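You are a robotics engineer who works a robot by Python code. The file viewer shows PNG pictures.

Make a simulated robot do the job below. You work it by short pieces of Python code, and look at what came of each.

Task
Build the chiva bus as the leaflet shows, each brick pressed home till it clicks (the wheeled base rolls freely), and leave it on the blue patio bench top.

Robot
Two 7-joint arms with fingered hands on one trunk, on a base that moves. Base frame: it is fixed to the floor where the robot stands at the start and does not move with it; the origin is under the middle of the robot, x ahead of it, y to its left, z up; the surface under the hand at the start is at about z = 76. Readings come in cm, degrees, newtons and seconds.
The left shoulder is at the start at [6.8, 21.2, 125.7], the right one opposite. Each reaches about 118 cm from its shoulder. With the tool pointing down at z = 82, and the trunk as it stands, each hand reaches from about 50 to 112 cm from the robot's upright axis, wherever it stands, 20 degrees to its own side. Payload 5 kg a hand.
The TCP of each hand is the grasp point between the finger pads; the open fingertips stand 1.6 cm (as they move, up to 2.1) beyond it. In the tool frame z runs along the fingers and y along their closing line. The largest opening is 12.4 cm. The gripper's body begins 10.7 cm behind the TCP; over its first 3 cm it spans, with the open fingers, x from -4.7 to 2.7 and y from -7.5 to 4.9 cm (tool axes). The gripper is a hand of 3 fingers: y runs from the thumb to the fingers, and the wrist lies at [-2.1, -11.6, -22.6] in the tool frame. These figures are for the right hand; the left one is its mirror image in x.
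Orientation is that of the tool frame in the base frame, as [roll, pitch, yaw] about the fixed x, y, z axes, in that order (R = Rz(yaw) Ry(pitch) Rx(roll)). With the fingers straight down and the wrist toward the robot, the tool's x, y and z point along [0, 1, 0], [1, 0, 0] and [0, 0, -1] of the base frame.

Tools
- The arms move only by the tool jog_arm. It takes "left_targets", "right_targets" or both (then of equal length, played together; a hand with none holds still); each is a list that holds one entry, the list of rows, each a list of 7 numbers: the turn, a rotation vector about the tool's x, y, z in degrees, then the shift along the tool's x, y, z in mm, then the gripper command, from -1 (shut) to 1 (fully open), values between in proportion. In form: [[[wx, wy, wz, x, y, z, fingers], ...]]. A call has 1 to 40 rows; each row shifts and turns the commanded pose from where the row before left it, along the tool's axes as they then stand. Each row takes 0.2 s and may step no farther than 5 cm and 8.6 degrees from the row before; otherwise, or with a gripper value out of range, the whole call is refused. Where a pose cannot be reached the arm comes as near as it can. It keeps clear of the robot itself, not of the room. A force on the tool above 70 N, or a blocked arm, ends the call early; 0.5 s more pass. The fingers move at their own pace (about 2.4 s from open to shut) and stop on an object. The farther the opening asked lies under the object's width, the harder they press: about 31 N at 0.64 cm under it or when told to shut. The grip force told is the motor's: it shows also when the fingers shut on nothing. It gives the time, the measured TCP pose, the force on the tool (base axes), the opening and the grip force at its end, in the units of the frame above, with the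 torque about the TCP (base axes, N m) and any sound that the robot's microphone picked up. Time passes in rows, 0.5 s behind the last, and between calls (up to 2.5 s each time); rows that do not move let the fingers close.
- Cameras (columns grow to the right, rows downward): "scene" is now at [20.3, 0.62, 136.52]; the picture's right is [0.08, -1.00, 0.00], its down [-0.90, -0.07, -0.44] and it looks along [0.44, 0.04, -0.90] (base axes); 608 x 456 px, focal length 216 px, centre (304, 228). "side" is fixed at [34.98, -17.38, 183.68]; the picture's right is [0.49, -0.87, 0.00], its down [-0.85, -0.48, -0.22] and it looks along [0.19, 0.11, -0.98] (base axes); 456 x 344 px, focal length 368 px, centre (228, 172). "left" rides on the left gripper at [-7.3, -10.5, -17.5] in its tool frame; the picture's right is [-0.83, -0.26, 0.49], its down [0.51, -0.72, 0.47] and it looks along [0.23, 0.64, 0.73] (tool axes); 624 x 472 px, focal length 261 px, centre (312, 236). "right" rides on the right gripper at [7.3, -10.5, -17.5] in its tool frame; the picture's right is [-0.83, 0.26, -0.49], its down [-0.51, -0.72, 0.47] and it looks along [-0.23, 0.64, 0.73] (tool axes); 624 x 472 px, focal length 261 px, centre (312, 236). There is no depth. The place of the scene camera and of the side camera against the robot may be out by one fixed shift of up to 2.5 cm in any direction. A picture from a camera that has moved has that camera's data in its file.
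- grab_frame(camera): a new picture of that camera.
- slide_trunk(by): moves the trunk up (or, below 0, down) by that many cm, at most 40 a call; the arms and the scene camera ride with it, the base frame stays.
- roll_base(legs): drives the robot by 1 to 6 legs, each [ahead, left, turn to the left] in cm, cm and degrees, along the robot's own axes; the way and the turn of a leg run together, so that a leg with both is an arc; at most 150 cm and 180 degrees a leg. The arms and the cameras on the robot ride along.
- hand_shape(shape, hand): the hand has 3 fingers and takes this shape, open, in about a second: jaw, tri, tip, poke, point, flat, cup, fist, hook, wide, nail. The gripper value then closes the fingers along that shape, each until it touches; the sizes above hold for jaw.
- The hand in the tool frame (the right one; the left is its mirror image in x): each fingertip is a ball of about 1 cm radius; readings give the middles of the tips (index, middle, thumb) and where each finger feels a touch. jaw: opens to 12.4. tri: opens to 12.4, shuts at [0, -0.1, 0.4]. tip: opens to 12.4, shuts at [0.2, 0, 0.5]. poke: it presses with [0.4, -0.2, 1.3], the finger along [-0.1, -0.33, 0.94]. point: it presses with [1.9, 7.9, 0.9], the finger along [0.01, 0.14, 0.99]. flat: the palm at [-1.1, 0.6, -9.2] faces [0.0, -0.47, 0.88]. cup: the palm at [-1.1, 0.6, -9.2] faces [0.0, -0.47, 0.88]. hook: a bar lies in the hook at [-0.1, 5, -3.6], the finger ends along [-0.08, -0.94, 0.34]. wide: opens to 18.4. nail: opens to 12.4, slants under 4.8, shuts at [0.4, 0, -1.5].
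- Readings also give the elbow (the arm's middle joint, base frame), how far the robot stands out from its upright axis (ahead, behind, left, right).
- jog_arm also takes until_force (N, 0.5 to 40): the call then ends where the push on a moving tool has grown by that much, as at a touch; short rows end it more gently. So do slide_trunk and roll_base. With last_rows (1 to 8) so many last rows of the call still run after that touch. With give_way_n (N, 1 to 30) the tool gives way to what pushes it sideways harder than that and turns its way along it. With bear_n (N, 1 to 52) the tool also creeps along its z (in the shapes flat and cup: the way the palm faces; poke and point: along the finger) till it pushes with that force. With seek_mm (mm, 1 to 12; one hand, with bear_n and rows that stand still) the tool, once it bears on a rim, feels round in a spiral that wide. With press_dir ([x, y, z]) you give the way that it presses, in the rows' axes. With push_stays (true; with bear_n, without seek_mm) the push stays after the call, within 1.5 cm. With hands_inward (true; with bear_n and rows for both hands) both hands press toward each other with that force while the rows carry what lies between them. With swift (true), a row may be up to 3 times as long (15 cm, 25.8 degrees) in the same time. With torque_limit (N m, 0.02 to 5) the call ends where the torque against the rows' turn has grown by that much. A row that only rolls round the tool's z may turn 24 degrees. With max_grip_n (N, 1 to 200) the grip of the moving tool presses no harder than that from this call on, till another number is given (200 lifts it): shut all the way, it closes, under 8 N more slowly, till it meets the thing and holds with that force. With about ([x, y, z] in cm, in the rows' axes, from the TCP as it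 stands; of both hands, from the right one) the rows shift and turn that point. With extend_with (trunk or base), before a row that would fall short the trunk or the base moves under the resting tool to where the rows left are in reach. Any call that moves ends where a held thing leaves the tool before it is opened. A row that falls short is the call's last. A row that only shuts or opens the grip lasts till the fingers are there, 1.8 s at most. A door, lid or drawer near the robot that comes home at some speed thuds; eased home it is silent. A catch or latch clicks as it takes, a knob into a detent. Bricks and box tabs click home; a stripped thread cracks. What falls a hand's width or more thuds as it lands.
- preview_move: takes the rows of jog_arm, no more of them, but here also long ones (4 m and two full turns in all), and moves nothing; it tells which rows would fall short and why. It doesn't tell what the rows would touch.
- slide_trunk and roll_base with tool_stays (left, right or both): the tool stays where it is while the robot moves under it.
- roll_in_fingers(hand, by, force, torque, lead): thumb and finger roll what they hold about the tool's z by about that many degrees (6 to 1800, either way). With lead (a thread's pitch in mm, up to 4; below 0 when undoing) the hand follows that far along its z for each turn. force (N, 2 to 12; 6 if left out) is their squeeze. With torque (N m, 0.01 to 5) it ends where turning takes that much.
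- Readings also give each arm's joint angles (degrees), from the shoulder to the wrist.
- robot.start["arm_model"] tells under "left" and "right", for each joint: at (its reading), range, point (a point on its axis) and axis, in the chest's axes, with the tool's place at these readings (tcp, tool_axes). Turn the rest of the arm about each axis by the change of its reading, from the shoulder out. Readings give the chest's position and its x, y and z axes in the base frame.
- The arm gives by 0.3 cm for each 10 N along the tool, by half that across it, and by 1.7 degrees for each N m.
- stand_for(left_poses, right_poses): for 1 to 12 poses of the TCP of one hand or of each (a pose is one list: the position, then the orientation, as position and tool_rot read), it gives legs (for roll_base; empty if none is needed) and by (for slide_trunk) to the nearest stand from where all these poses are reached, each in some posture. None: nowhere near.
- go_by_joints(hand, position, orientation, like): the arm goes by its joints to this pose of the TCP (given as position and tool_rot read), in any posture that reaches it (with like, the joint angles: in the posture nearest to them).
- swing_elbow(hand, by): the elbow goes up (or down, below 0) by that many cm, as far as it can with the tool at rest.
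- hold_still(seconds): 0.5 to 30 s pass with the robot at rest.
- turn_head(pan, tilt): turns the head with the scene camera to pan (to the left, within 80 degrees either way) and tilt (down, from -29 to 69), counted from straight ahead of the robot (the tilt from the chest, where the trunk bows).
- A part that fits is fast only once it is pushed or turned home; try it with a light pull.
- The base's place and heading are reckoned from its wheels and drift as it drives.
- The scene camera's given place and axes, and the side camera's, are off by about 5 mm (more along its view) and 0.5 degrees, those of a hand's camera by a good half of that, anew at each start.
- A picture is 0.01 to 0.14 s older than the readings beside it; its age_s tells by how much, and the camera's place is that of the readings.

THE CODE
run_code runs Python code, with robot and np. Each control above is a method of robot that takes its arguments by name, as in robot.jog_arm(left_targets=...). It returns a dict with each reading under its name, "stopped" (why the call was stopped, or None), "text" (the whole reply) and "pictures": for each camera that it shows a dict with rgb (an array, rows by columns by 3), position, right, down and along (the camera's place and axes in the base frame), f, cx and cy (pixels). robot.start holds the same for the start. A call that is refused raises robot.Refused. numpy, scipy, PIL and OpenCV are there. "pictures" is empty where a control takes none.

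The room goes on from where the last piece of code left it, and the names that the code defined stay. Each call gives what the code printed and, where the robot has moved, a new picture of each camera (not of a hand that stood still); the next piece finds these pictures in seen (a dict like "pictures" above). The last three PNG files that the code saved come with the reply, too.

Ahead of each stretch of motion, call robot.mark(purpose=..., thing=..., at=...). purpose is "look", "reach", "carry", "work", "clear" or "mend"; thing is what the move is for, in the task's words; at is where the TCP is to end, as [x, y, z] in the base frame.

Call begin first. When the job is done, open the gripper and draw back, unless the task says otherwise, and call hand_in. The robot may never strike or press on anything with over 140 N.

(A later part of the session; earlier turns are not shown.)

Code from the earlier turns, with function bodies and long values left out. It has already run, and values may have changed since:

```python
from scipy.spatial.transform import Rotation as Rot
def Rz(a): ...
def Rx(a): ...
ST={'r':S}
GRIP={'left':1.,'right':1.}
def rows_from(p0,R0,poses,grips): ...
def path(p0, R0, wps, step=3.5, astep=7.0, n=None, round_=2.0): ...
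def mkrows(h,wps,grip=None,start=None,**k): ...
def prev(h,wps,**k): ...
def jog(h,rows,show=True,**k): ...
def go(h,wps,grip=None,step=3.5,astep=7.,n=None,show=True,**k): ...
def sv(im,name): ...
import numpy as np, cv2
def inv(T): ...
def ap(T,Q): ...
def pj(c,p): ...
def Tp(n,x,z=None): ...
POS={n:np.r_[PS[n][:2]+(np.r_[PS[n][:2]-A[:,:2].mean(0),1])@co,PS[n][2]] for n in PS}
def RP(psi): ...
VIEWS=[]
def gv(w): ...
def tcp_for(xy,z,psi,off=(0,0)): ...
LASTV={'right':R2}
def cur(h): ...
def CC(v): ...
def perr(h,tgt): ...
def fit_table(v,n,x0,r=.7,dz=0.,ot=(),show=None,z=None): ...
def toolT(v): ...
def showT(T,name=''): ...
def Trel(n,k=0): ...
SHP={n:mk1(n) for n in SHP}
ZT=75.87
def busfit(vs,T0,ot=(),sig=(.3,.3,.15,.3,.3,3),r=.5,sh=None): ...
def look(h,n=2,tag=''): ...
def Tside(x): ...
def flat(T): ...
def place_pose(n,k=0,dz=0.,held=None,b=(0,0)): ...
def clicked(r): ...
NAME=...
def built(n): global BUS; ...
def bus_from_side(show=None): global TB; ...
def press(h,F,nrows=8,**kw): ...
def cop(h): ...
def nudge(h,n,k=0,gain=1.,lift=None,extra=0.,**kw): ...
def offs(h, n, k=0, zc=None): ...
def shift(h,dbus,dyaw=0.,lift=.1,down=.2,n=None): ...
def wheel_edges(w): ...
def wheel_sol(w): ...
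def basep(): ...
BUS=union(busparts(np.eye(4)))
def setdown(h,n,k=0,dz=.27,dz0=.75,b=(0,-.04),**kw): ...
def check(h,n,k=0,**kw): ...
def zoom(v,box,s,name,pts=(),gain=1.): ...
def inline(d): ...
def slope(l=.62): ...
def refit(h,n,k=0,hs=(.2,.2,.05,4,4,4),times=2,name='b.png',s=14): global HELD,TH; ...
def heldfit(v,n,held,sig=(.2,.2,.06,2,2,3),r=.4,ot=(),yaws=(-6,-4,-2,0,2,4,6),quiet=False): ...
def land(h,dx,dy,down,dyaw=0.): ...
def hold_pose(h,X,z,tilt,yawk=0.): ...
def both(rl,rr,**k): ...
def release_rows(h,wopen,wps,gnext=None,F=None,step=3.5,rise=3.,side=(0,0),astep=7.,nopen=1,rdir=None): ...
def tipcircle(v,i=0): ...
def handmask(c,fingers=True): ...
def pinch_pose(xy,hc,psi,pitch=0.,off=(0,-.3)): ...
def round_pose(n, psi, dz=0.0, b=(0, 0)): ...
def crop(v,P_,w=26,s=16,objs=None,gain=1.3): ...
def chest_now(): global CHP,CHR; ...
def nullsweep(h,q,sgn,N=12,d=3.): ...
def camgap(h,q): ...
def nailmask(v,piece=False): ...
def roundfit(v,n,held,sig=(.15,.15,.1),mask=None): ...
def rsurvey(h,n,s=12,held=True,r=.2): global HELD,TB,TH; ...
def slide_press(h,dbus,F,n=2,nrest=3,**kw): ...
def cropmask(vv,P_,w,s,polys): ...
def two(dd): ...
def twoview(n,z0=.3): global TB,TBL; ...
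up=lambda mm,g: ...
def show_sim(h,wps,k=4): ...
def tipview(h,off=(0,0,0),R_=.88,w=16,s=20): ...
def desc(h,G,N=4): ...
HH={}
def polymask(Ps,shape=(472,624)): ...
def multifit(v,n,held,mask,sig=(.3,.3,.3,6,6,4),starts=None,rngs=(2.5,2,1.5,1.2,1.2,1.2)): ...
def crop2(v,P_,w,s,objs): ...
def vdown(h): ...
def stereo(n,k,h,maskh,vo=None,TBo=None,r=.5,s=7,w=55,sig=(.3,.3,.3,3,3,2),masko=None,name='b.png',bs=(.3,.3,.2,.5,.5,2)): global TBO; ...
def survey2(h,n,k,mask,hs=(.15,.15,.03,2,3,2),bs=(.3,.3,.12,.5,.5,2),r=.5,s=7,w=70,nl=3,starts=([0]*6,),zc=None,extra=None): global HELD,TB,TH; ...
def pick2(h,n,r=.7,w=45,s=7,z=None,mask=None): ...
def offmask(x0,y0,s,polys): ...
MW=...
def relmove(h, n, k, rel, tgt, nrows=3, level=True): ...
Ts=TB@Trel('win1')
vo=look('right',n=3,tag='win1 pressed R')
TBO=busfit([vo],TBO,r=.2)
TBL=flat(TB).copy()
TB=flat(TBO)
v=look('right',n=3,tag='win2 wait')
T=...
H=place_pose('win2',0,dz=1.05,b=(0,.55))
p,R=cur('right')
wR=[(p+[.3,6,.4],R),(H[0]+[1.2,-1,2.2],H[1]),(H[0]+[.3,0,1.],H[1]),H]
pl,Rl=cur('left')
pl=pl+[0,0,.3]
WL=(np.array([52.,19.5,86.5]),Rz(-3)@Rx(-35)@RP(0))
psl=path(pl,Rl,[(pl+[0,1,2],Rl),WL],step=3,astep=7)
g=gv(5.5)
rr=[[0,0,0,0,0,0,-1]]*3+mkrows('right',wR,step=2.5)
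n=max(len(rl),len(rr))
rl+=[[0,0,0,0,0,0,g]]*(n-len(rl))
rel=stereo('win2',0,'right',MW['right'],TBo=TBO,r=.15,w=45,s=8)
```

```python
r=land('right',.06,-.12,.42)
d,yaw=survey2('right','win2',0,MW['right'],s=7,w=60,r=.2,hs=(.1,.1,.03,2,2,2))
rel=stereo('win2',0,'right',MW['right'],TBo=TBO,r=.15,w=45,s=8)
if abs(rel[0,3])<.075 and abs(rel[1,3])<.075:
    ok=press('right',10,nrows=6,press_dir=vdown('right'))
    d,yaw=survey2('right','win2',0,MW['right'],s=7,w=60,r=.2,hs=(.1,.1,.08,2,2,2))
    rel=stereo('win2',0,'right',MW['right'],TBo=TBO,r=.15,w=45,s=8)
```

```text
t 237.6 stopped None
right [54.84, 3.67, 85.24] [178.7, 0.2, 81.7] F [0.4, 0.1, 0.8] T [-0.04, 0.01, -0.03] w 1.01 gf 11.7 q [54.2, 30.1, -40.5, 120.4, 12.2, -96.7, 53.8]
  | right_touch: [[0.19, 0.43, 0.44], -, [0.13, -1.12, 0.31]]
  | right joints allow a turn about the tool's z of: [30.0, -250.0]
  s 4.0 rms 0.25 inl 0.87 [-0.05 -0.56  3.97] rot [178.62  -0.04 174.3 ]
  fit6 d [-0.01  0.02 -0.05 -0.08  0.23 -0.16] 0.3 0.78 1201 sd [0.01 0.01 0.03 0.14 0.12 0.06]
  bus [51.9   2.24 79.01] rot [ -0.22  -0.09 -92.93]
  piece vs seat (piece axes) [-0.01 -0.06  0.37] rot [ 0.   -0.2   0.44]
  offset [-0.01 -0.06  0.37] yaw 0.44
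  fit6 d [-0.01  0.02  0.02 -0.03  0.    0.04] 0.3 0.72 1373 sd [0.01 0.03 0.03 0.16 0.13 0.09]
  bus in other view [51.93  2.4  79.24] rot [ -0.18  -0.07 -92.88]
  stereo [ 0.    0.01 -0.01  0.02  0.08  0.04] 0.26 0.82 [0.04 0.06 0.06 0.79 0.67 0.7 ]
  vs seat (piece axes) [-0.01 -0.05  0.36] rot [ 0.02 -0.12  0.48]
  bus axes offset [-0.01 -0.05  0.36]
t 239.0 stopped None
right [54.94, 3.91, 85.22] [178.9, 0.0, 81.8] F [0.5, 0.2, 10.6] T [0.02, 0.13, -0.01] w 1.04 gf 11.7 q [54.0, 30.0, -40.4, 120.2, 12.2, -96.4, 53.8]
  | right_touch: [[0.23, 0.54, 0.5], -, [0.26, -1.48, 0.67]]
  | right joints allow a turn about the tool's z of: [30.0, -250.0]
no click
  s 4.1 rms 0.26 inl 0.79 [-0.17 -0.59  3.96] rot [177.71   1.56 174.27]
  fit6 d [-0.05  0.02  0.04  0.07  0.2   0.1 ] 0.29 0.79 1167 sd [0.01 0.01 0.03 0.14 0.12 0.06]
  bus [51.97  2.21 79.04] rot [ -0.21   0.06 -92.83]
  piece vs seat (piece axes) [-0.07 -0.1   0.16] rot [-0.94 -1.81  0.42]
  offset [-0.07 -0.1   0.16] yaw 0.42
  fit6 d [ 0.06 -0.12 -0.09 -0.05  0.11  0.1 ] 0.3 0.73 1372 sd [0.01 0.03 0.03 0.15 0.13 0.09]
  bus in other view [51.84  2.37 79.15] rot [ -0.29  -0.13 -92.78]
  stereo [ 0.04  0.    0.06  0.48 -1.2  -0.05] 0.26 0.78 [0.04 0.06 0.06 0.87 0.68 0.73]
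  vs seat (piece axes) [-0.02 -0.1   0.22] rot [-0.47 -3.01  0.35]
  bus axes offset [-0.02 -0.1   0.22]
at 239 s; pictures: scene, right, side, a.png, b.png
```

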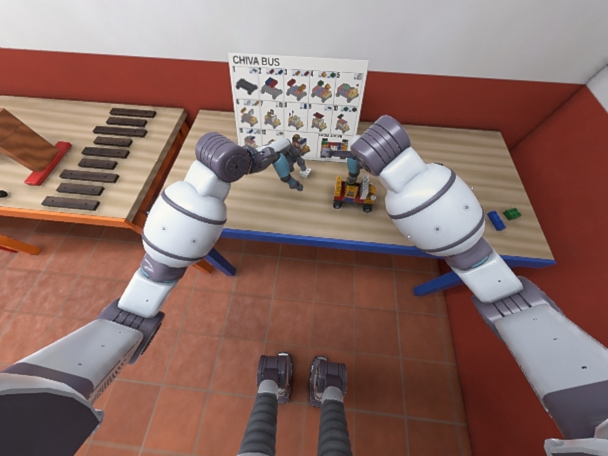

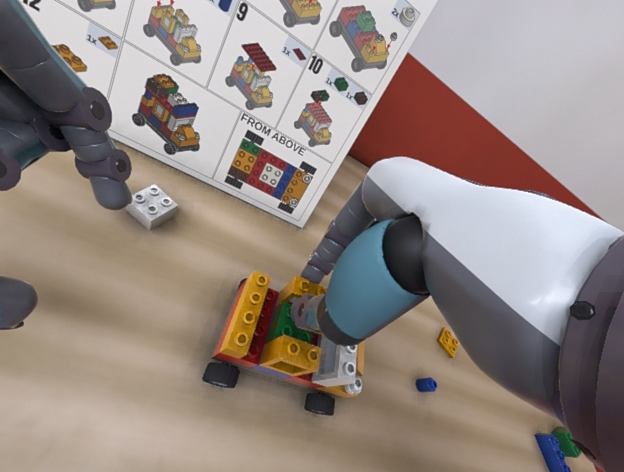

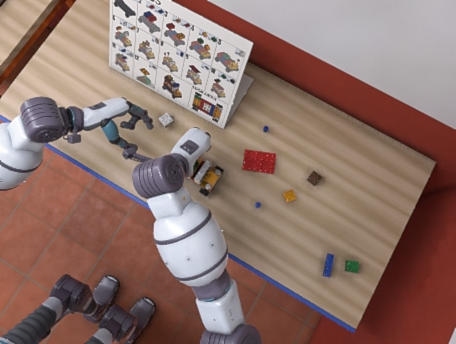

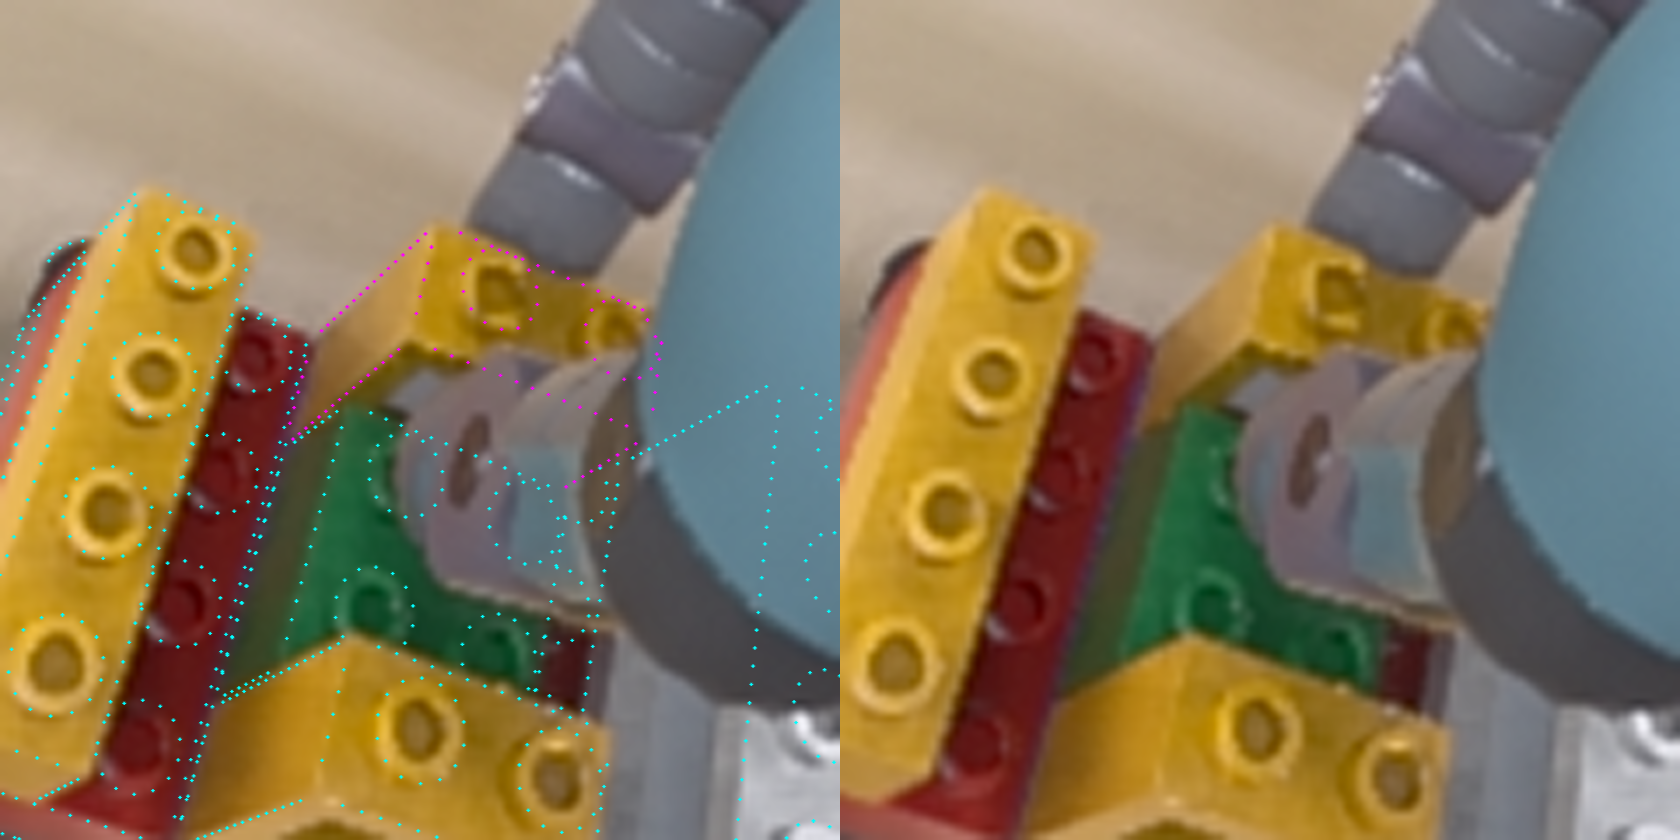

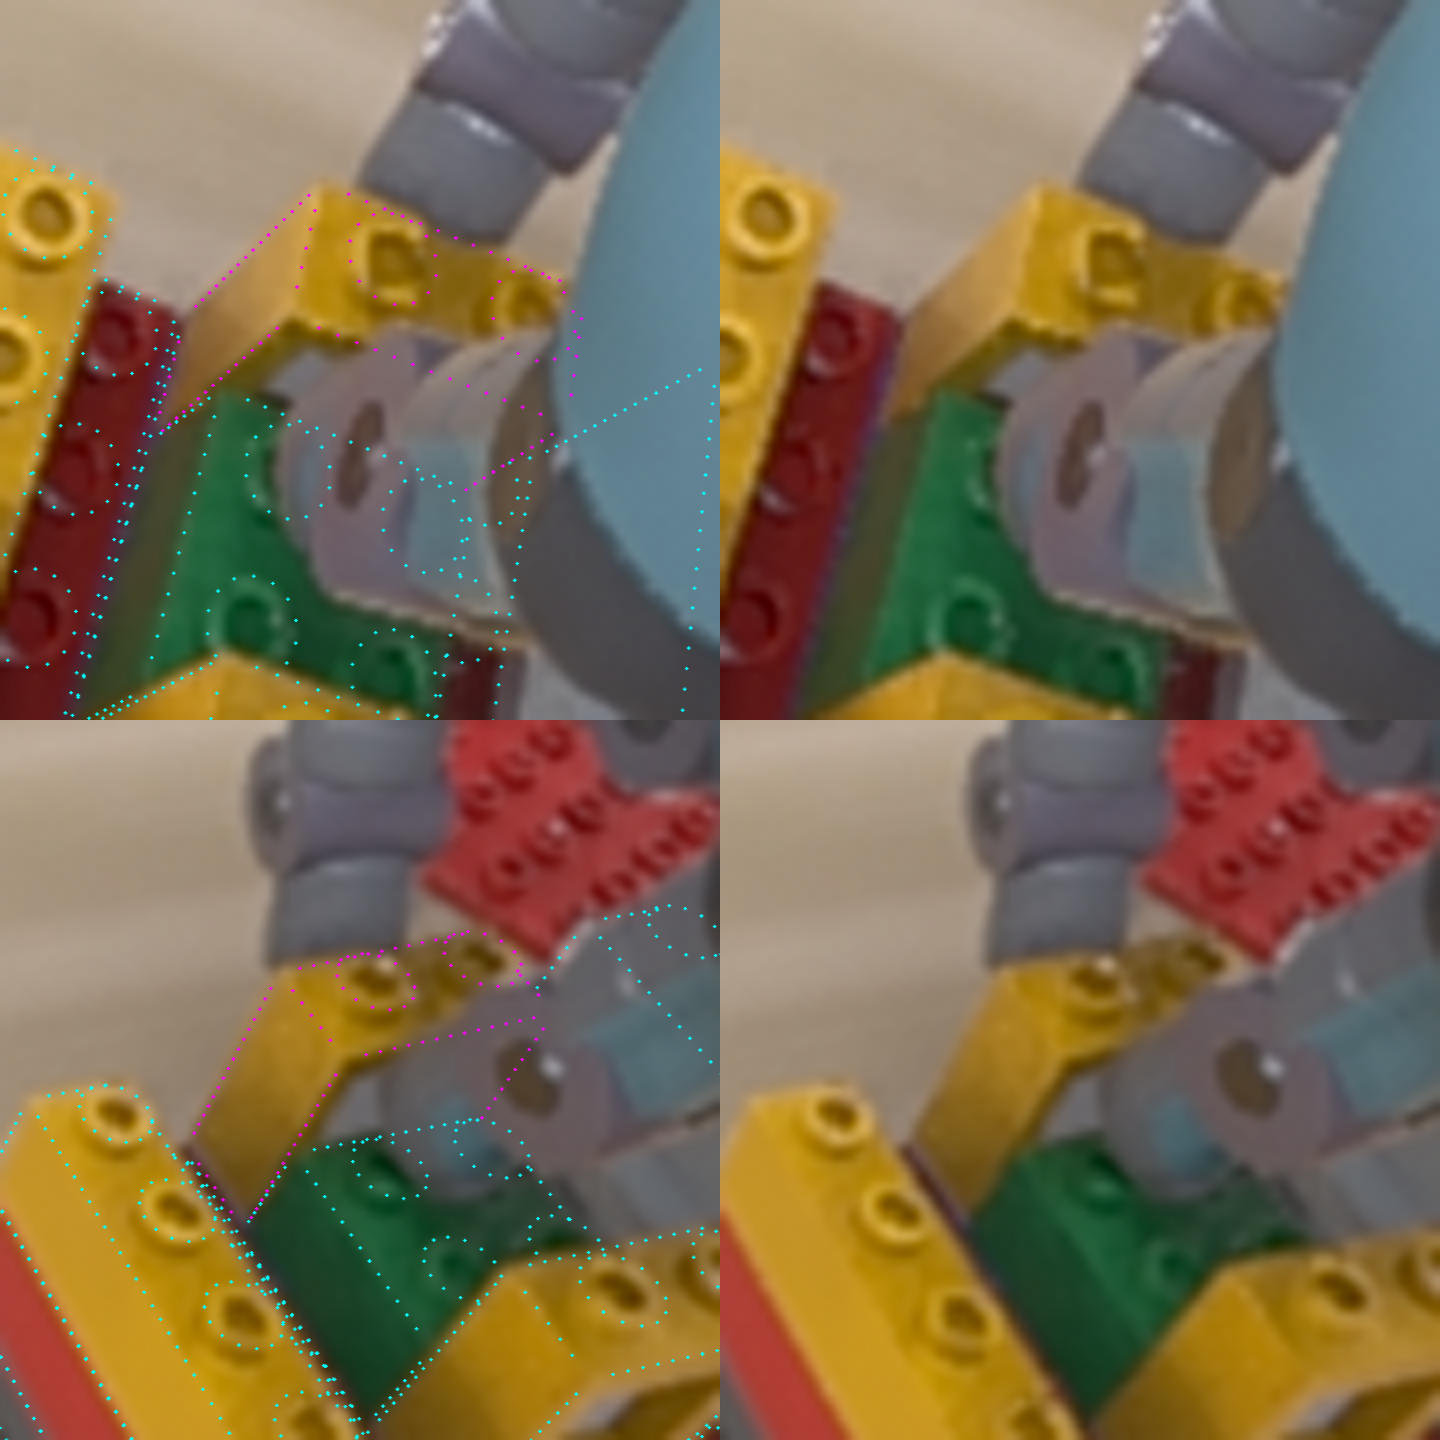

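```python
v=LASTV['right'];Tw=TB@Trel('win2',0)@rel;top=ap(inv(toolT(v)),ap(Tw,[0,0,4.2]));print('top in tool',top)
dx=(top[0]+.08-.3-.05)*10;dy=(top[1]+.17-.6)*10;g=gv(2.1)
p,R=cur('right');robot.mark(purpose='work',thing=NAME['win2'],at=[float(p[0]-.8),float(p[1]),float(p[2]+1.8)])
r=jog('right',[[0,0,0,0,0,-4,-1],[0,0,0,0,0,0,g],[0,0,0,0,0,-12,g],[0,0,0,0,0,-11,g],[0,0,0,float(dx),float(dy),0,-1],[0,0,0,0,0,0,-1]]);print(r['right_fingertips'])
v=look('right',n=3,tag='win2 top');top=ap(inv(toolT(v)),ap(Tw,[0,0,4.2]));print('top in tool',top)
vo=look('left',n=3,tag='win2 top L')
sv(np.vstack([crop2(v,ap(Tw,[0,0,3]),45,8,[(BUS,TB),(SHP['win2'],Tw)]),crop2(vo,ap(TBO@inv(TB)@Tw,[0,0,3]),45,8,[(BUS,TBO),(SHP['win2'],TBO@inv(TB)@Tw)])]),'a.png')
```

```text
top in tool [-0.   -0.47 -0.29]
t 241.5 stopped None
right [54.01, 3.6, 87.3] [178.8, 0.2, 81.7] F [-0.1, -0.1, -0.2] T [0.0, 0.0, -0.01] w 0.22 gf 0.1 q [54.8, 30.0, -39.4, 122.7, 13.1, -99.6, 53.4]
  | right joints allow a turn about the tool's z of: [20.0, -250.0]
[[0.25, 1.03, 0.56], [-1.29, -0.29, -5.71], [0.06, -1.42, 0.35]]
top in tool [0.36 0.34 1.97]
at 241 s; pictures: scene, right, side, a.png
```

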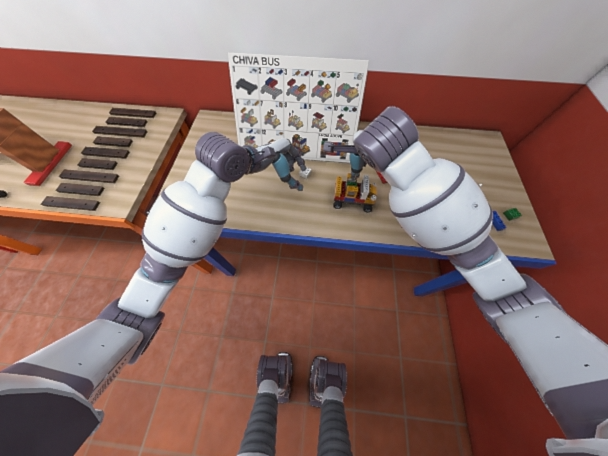

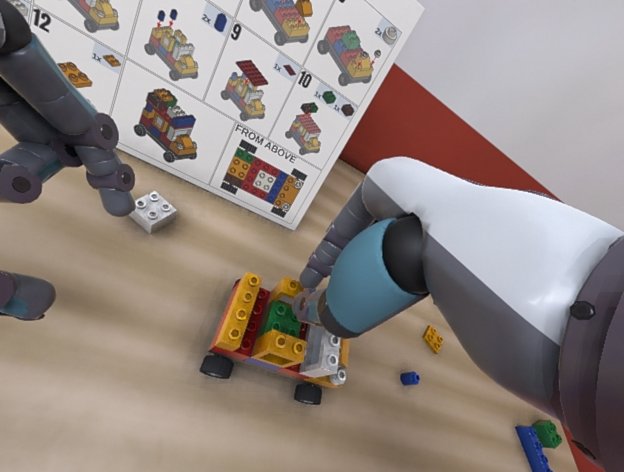

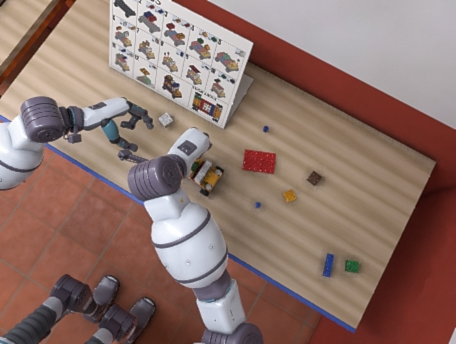

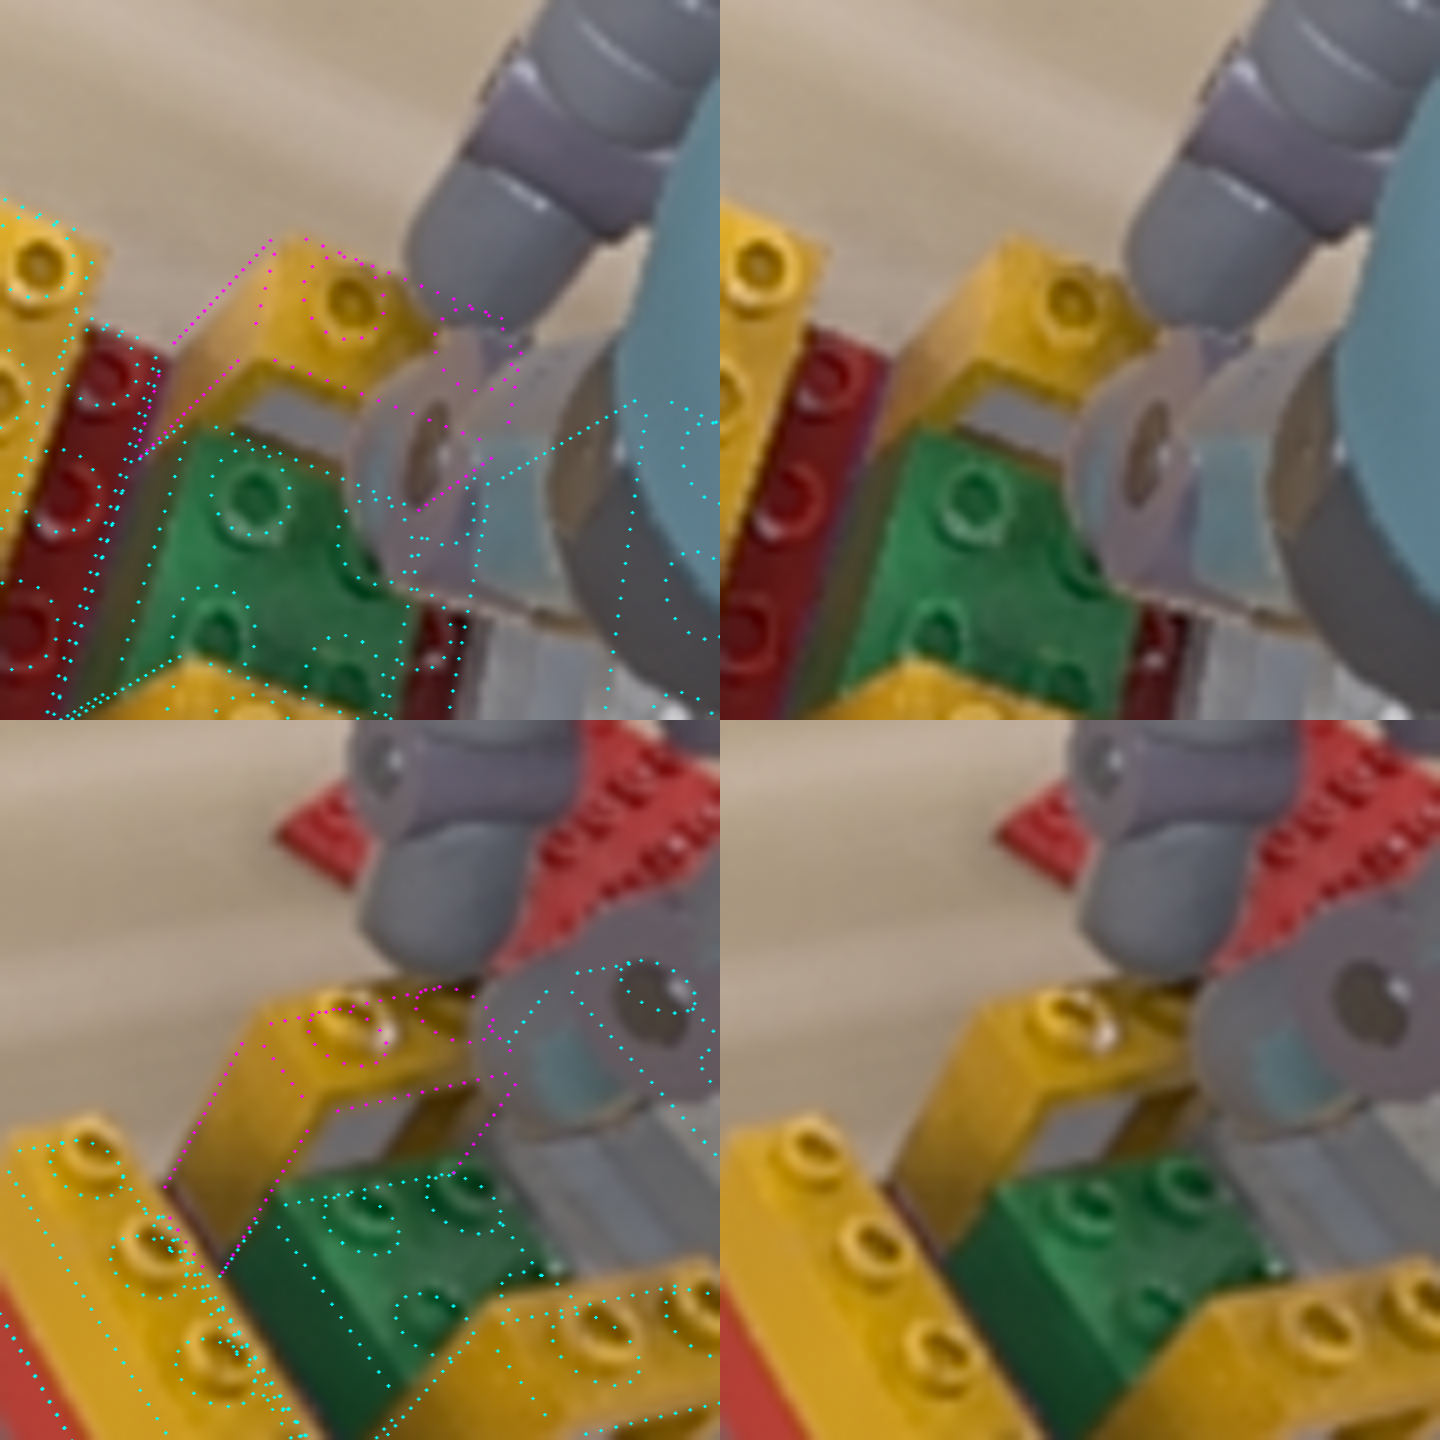

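```python
ok=press('right',11,nrows=7);print(ST['r']['right_fingertips'])
vo=look('left',n=3,tag='win2 pressed L');TBO=busfit([vo],TBO,r=.3);showT(TBO)
sv(crop2(vo,ap(TBO@Trel('win2'),[0,0,2]),45,8,[(BUS,TBO),(SHP['win2'],TBO@Trel('win2'))]),'a.png')
for vv in VIEWS[::-1]:
    if vv['tag']=='win2 wait': break
m_=vv['mask'];x=fit_table(vv,'br1',POS['br1'],r=.6);print(POS['br1']);x=fit_table(vv,'br2',POS['br2'],r=.6);print(POS['br2'])
```

```text
t 243.2 stopped None
right [54.06, 3.69, 86.59] [178.3, 0.0, 81.7] F [3.5, 0.0, 9.4] T [0.04, -0.05, 0.05] w 0.0 gf 11.5 q [54.0, 30.1, -39.6, 122.2, 12.3, -98.1, 53.5]
  | right joints allow a turn about the tool's z of: [20.0, -250.0]
  | heard: click
CLICK
[[0.42, 0.41, 0.45], [-1.34, -0.28, -7.13], [-0.02, -0.98, 0.3]]
  fit6 d [-0.05  0.13  0.13  0.02 -0.03 -0.01] 0.29 0.73 1448 sd [0.01 0.03 0.03 0.14 0.12 0.09]
   [52.04  2.44 79.28] rot [ -0.26  -0.11 -92.79]
  br1 [ 52.15 -17.96 -67.27] 0.26 0.89 88
[ 52.23 -18.2  -67.23]
  br2 [ 73.61  -8.96 -62.21] 0.32 0.85 84
[ 73.62  -9.15 -69.15]
at 245 s; pictures: scene, right, side, a.png
```

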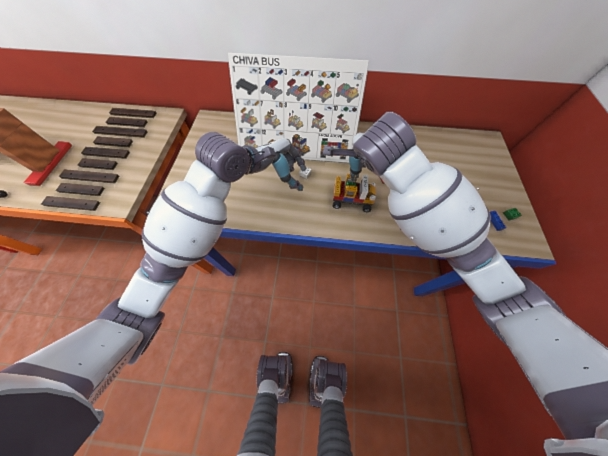

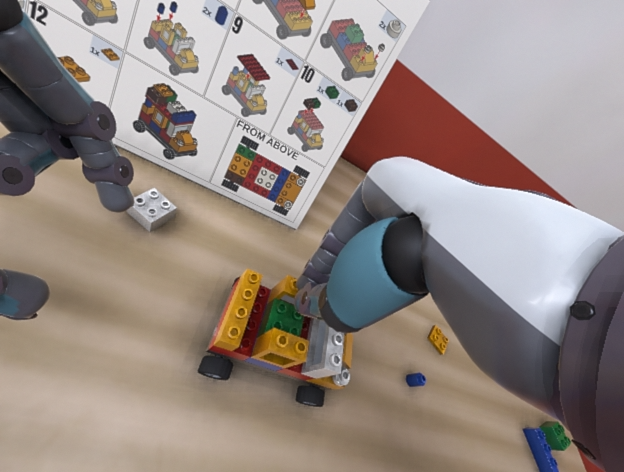

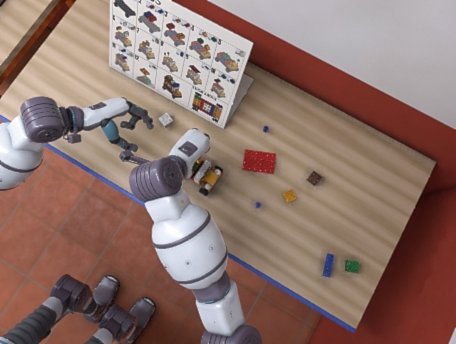

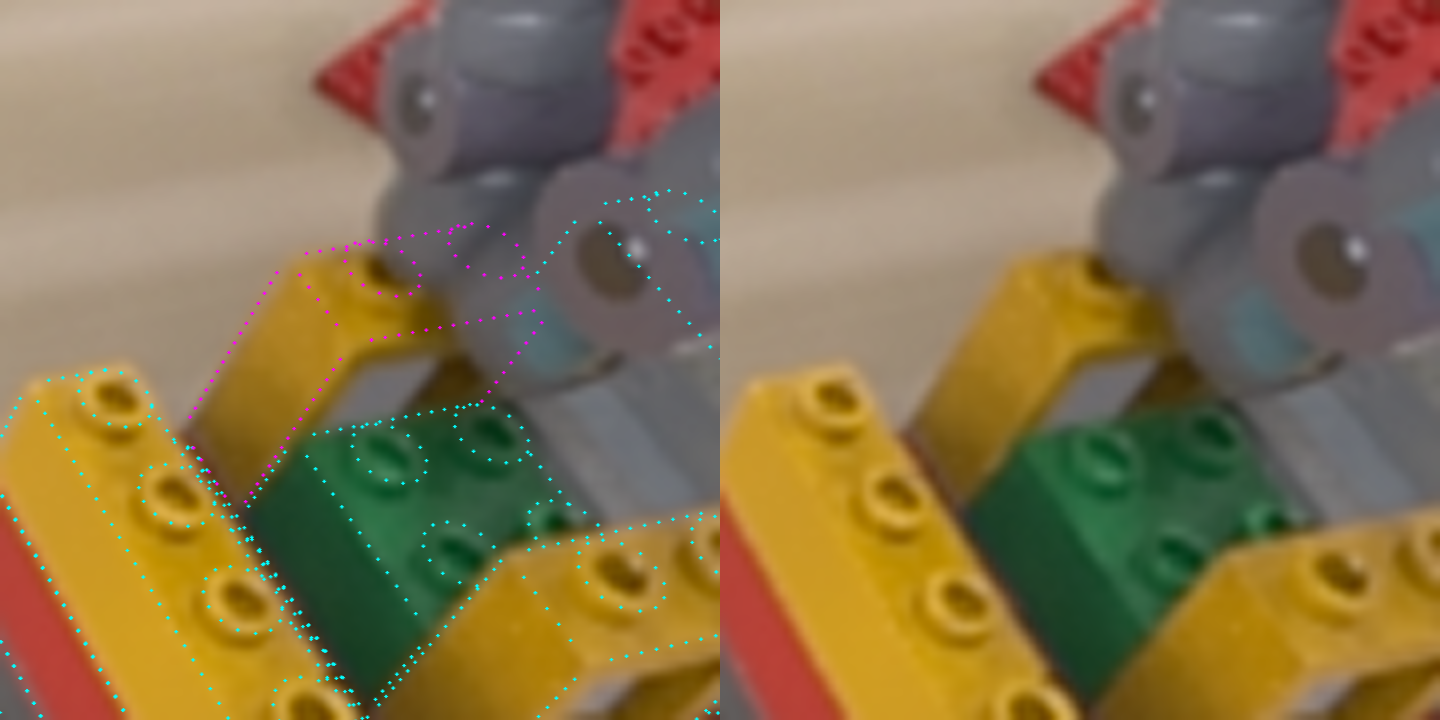

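```python
built('win2');TBR=flat(TB).copy();TBL=flat(TBO).copy()
POS['br1'][:2]=[52.18,-18.05];POS['br2'][:2]=[73.62,-9.0]
def leave(h,wps,wopen,F=None,rise=2.,step=3.5,astep=7.,nclosed=1):
    # lift closed fingertips off the work and flow on
    F=max(0,ST['r'][h+'_force'][2]) if F is None else F
    p,R=cur(h);p=p+[0,0,.03*F];ps=path(p,R,[(p+[0,0,rise],R)]+wps,step=step,astep=astep);g=gv(wopen)
    return [[0,0,0,*[float(a) for a in R.T@[0,0,.3*F+3]],GRIP[h]]]+rows_from(p,R,ps,[GRIP[h]]*nclosed+[g]*(len(ps)-nclosed))
HR=tcp_for(POS['br1'][:2],ZT+4.4,42,(-.9,1.3))
robot.mark(purpose='reach',thing=NAME['br1'],at=[float(a) for a in HR[0]])
p,R=cur('right')
r=jog('right',leave('right',[(np.array([52.5,-7.,88.]),RP(18)),(HR[0]+[0,1.5,2.5],RP(40)),HR],4.0,rise=1.5));perr('right',HR);print(r['right_fingertips'])
sv(pick2('right','br1',w=36,s=10),'a.png')
```

```text
t 248.1 stopped None
right [50.5, -18.46, 79.98] [-179.8, -0.2, 131.9] F [-0.2, 0.9, -0.3] T [0.0, 0.01, 0.0] w 3.84 gf 0.0 q [39.8, 61.6, -26.2, 111.5, 68.8, -55.5, -13.0]
  | right joints allow a turn about the tool's z of: [100.0, -180.0]
  pose [ 50.5  -18.46  79.98] err [-0.11 -0.21 -0.29] rot err [ 0.02  0.28 -0.1 ]
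[[0.13, 2.94, 0.53], [-1.26, -0.39, -5.66], [-0.04, -3.14, 0.34]]
  br1 [ 52.3  -18.15 -71.5 ] 0.28 0.79 86
  in tool [-0.92  1.54  4.12] rot [-179.69    0.03 -156.45]
at 248 s; pictures: scene, right, side, a.png
```

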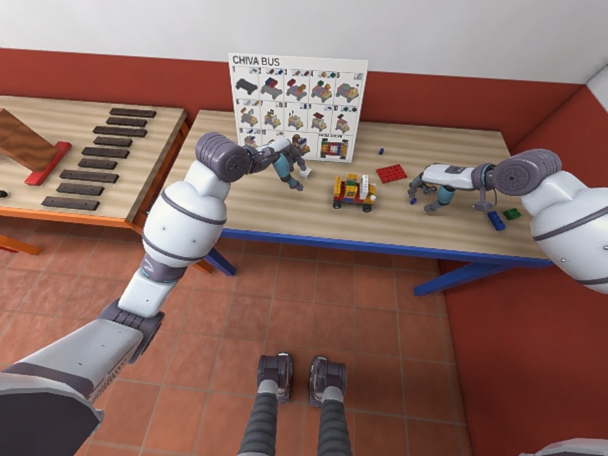

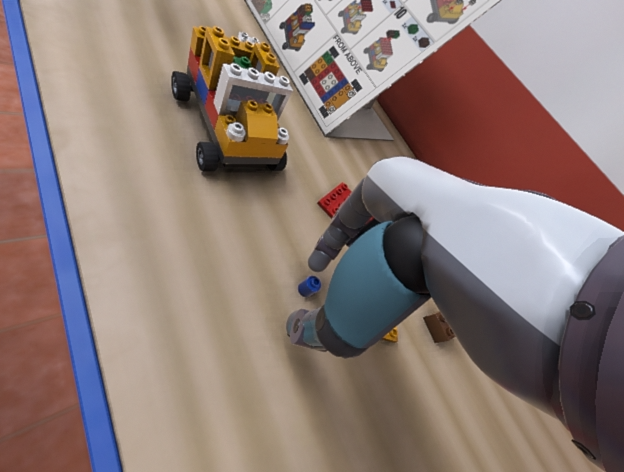

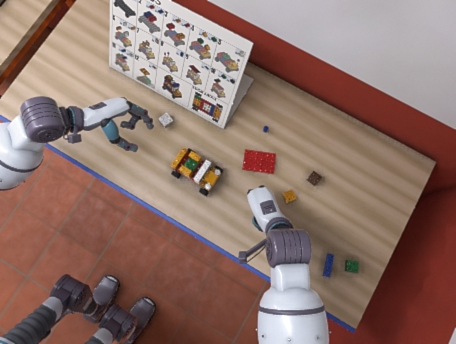

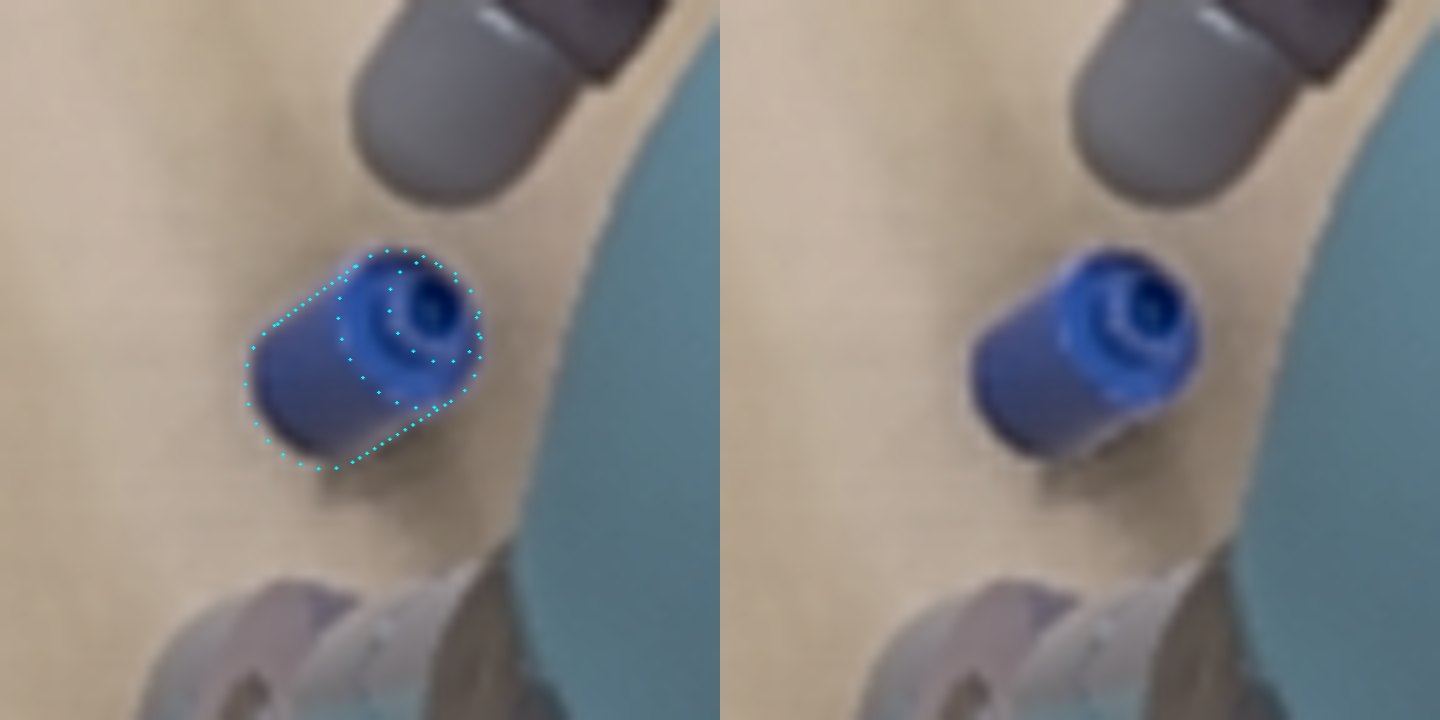

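```python
x=POS['br1'];GR=tcp_for(x[:2],ZT+1.93,42,(.03,-.42));robot.mark(purpose='reach',thing=NAME['br1'],at=[float(a) for a in GR[0]])
r=jog('right',desc('right',GR,3)+[[0,0,0,0,0,0,-1]],max_grip_n=8);perr('right',GR);print(r['right_fingertips'])
v=look('right',n=4,tag='br1 grip');T=Tp('br1',x);HELD=inv(toolT(v))@T;showT(HELD,'expected')
sv(crop2(v,ap(T,[0,0,1.2]),24,15,[(SHP['br1'],T)]),'a.png');print(pj(CC(v),ap(T,[0,0,1.2])))
```

```text
t 250.5 stopped None
right [52.76, -17.69, 77.75] [-179.9, -0.1, 132.0] F [0.3, -0.2, -0.2] T [0.0, 0.0, -0.01] w 0.97 gf 8.0 q [42.0, 57.9, -28.0, 107.7, 67.2, -55.8, -14.7]
  | right_touch: [[0.2, 0.44, 0.49], -, [-0.01, -1.02, 0.35]]
  | right joints allow a turn about the tool's z of: [110.0, -180.0]
  pose [ 52.76 -17.69  77.75] err [ 0.13  0.2  -0.05] rot err [0.01 0.14 0.  ]
[[0.33, 1.14, 0.46], [-1.26, -0.47, -5.92], [0.03, -1.89, 0.42]]
  expected [-0.03 -0.62  1.86] rot [-179.82    0.06 -156.5 ]
[307.81 294.56]
at 250 s; pictures: scene, right, side, a.png
```

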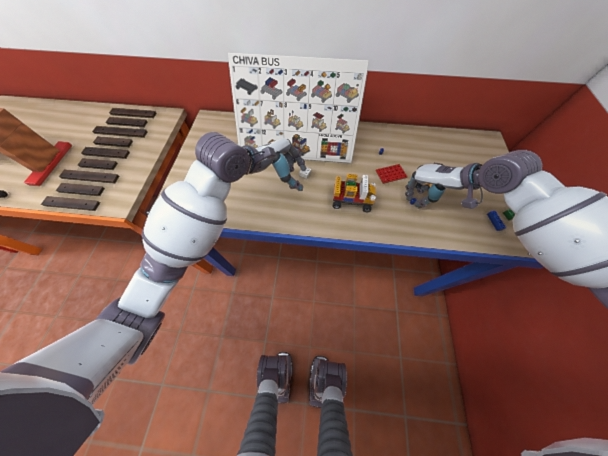

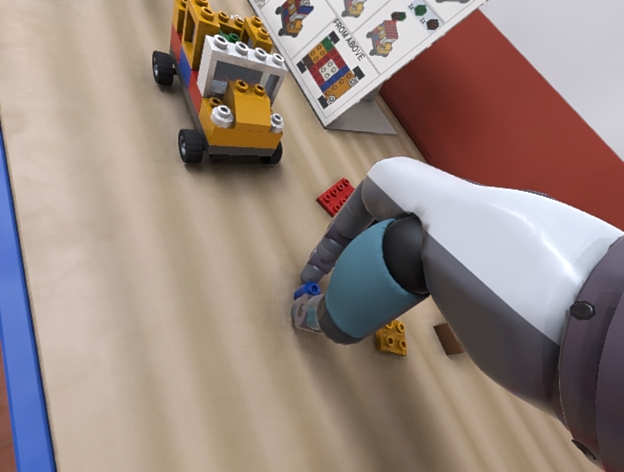

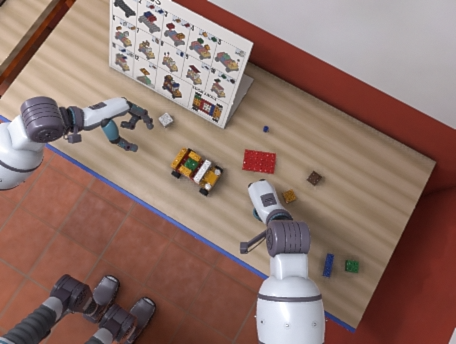

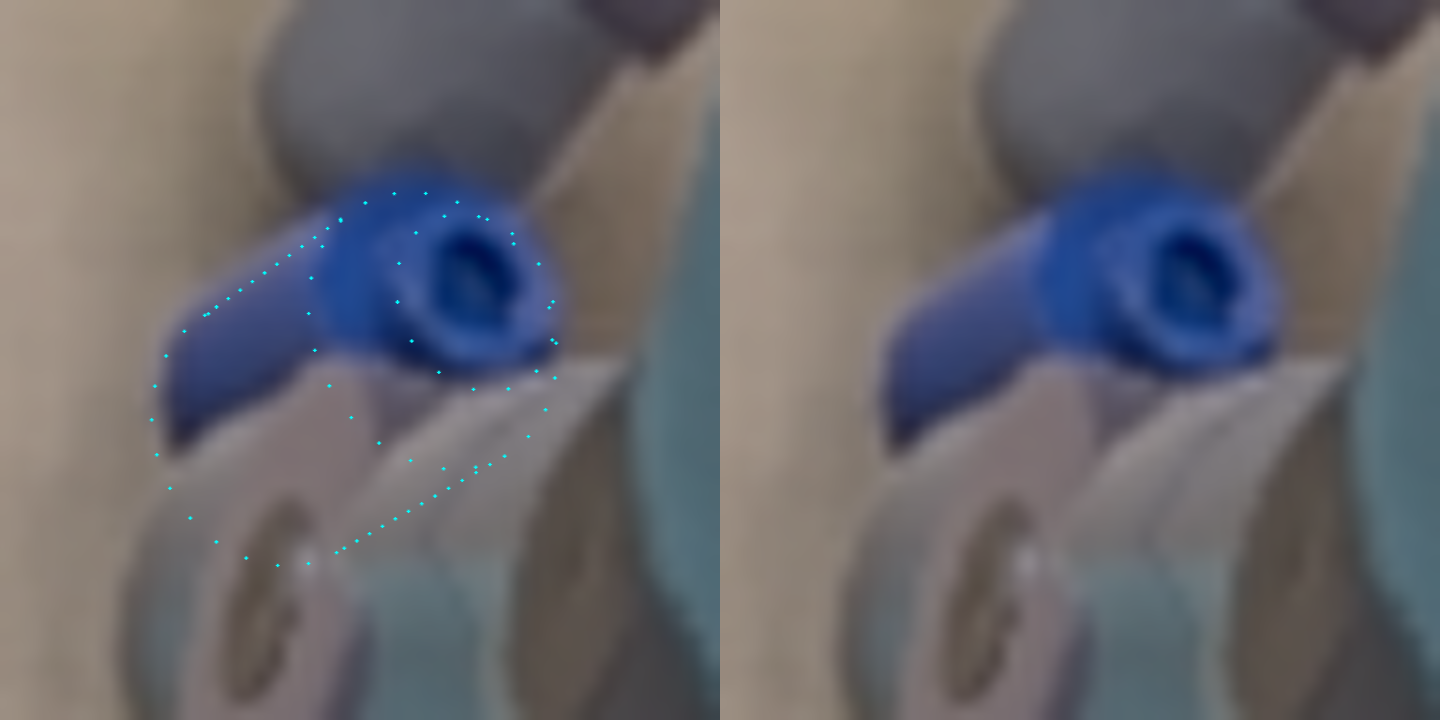

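```python
MB=offmask(283,270,15,[[(110,640),(140,500),(175,455),(300,360),(340,345),(400,360),(480,385),(560,352),(630,350),(660,200),(720,50),(1500,50),(1500,1500),(110,1500)]])
T=multifit(v,'br1',HELD,MB,sig=(.2,.2,.03,3,3,.1),starts=[[0,0,0,0,0,0]]);HELD=inv(toolT(v))@T
HELD[:3,3]=ap(HELD,[0,0,1.3])+[0,0,1.3];HELD[:3,:3]=Rx(180);showT(HELD)
TB=TBR.copy();TB[2,3]=79.03;H=round_pose('br1',42,dz=1.0);print(H[0])
p,R=cur('right');wR=[(p+[-.5,1,4.5],R),(np.array([48.3,-6,87.8]),R),(H[0]+[-.6,-1.5,2.2],H[1]),(H[0]+[0,0,1.],H[1]),H]
prev('right',wR,step=3)
robot.mark(purpose='carry',thing=NAME['br1'],at=[float(a) for a in H[0]])
r=go('right',wR,step=3);perr('right',H)
d,yaw=survey2('right','br1',0,MB,s=9,w=45,r=.5,hs=(.1,.1,.03,2,2,.1))
rel=stereo('br1',0,'right',MB,TBo=TBL,r=.3,w=30,s=12,sig=(.3,.3,.2,3,3,.1))
```

```text
s 4.3 rms 0.26 inl 0.90 [-0.06 -0.52  1.86] rot [-179.89    1.68 -156.49]
   [-0.02 -0.5   1.86] rot [180.   0.   0.]
[50.21  8.28 85.73]
every row is in reach
right fingertips at the last pose, as now bent (base frame): [[50.8, 9.3, 85.3], [50.6, 6.9, 91.7], [48.6, 7.0, 85.4]]
t 253.7 stopped None
right [50.03, 8.08, 85.7] [-180.0, 0.0, 132.0] F [-0.1, -0.6, 0.2] T [0.03, -0.05, 0.03] w 0.9 gf 8.1 q [55.6, 37.4, -40.9, 121.5, 43.4, -76.8, 13.1]
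  | right_touch: [[0.19, 0.56, 0.53], -, [-0.05, -1.04, 0.35]]
  | right joints allow a turn about the tool's z of: [70.0, -210.0]
  pose [50.03  8.08 85.7 ] err [-0.18 -0.2  -0.03] rot err [-0.  0. -0.]
  s 4.4 rms 0.35 inl 0.76 [-0.05 -0.49  1.86] rot [-179.19   -0.81   -0.01]
  fit6 d [-0.01  0.01 -0.03 -0.12  0.15  0.1 ] 0.3 0.84 788 sd [0.02 0.01 0.03 0.15 0.17 0.11]
  bus [52.03  2.13 79.  ] rot [ -0.15  -0.13 -92.73]
  piece vs seat (piece axes) [ 0.13 -0.21  0.99] rot [   0.64    0.96 -135.21]
  offset [ 0.13 -0.21  0.99] yaw -135.21
  fit6 d [-0.02  0.02 -0.   -0.06  0.13 -0.01] 0.3 0.51 1425 sd [0.01 0.03 0.04 0.18 0.16 0.11]
  bus in other view [52.04  2.4  79.28] rot [ -0.13  -0.07 -92.8 ]
  stereo [ 0.05  0.07 -0.13 -0.78 -1.97 -0.  ] 0.33 0.69 [0.04 0.04 0.04 1.27 1.08 0.1 ]
  vs seat (piece axes) [ 0.18 -0.14  0.87] rot [   2.58    1.81 -135.16]
  bus axes offset [ 0.18 -0.14  0.87]
at 254 s; pictures: scene, right, side, a.png, b.png
```

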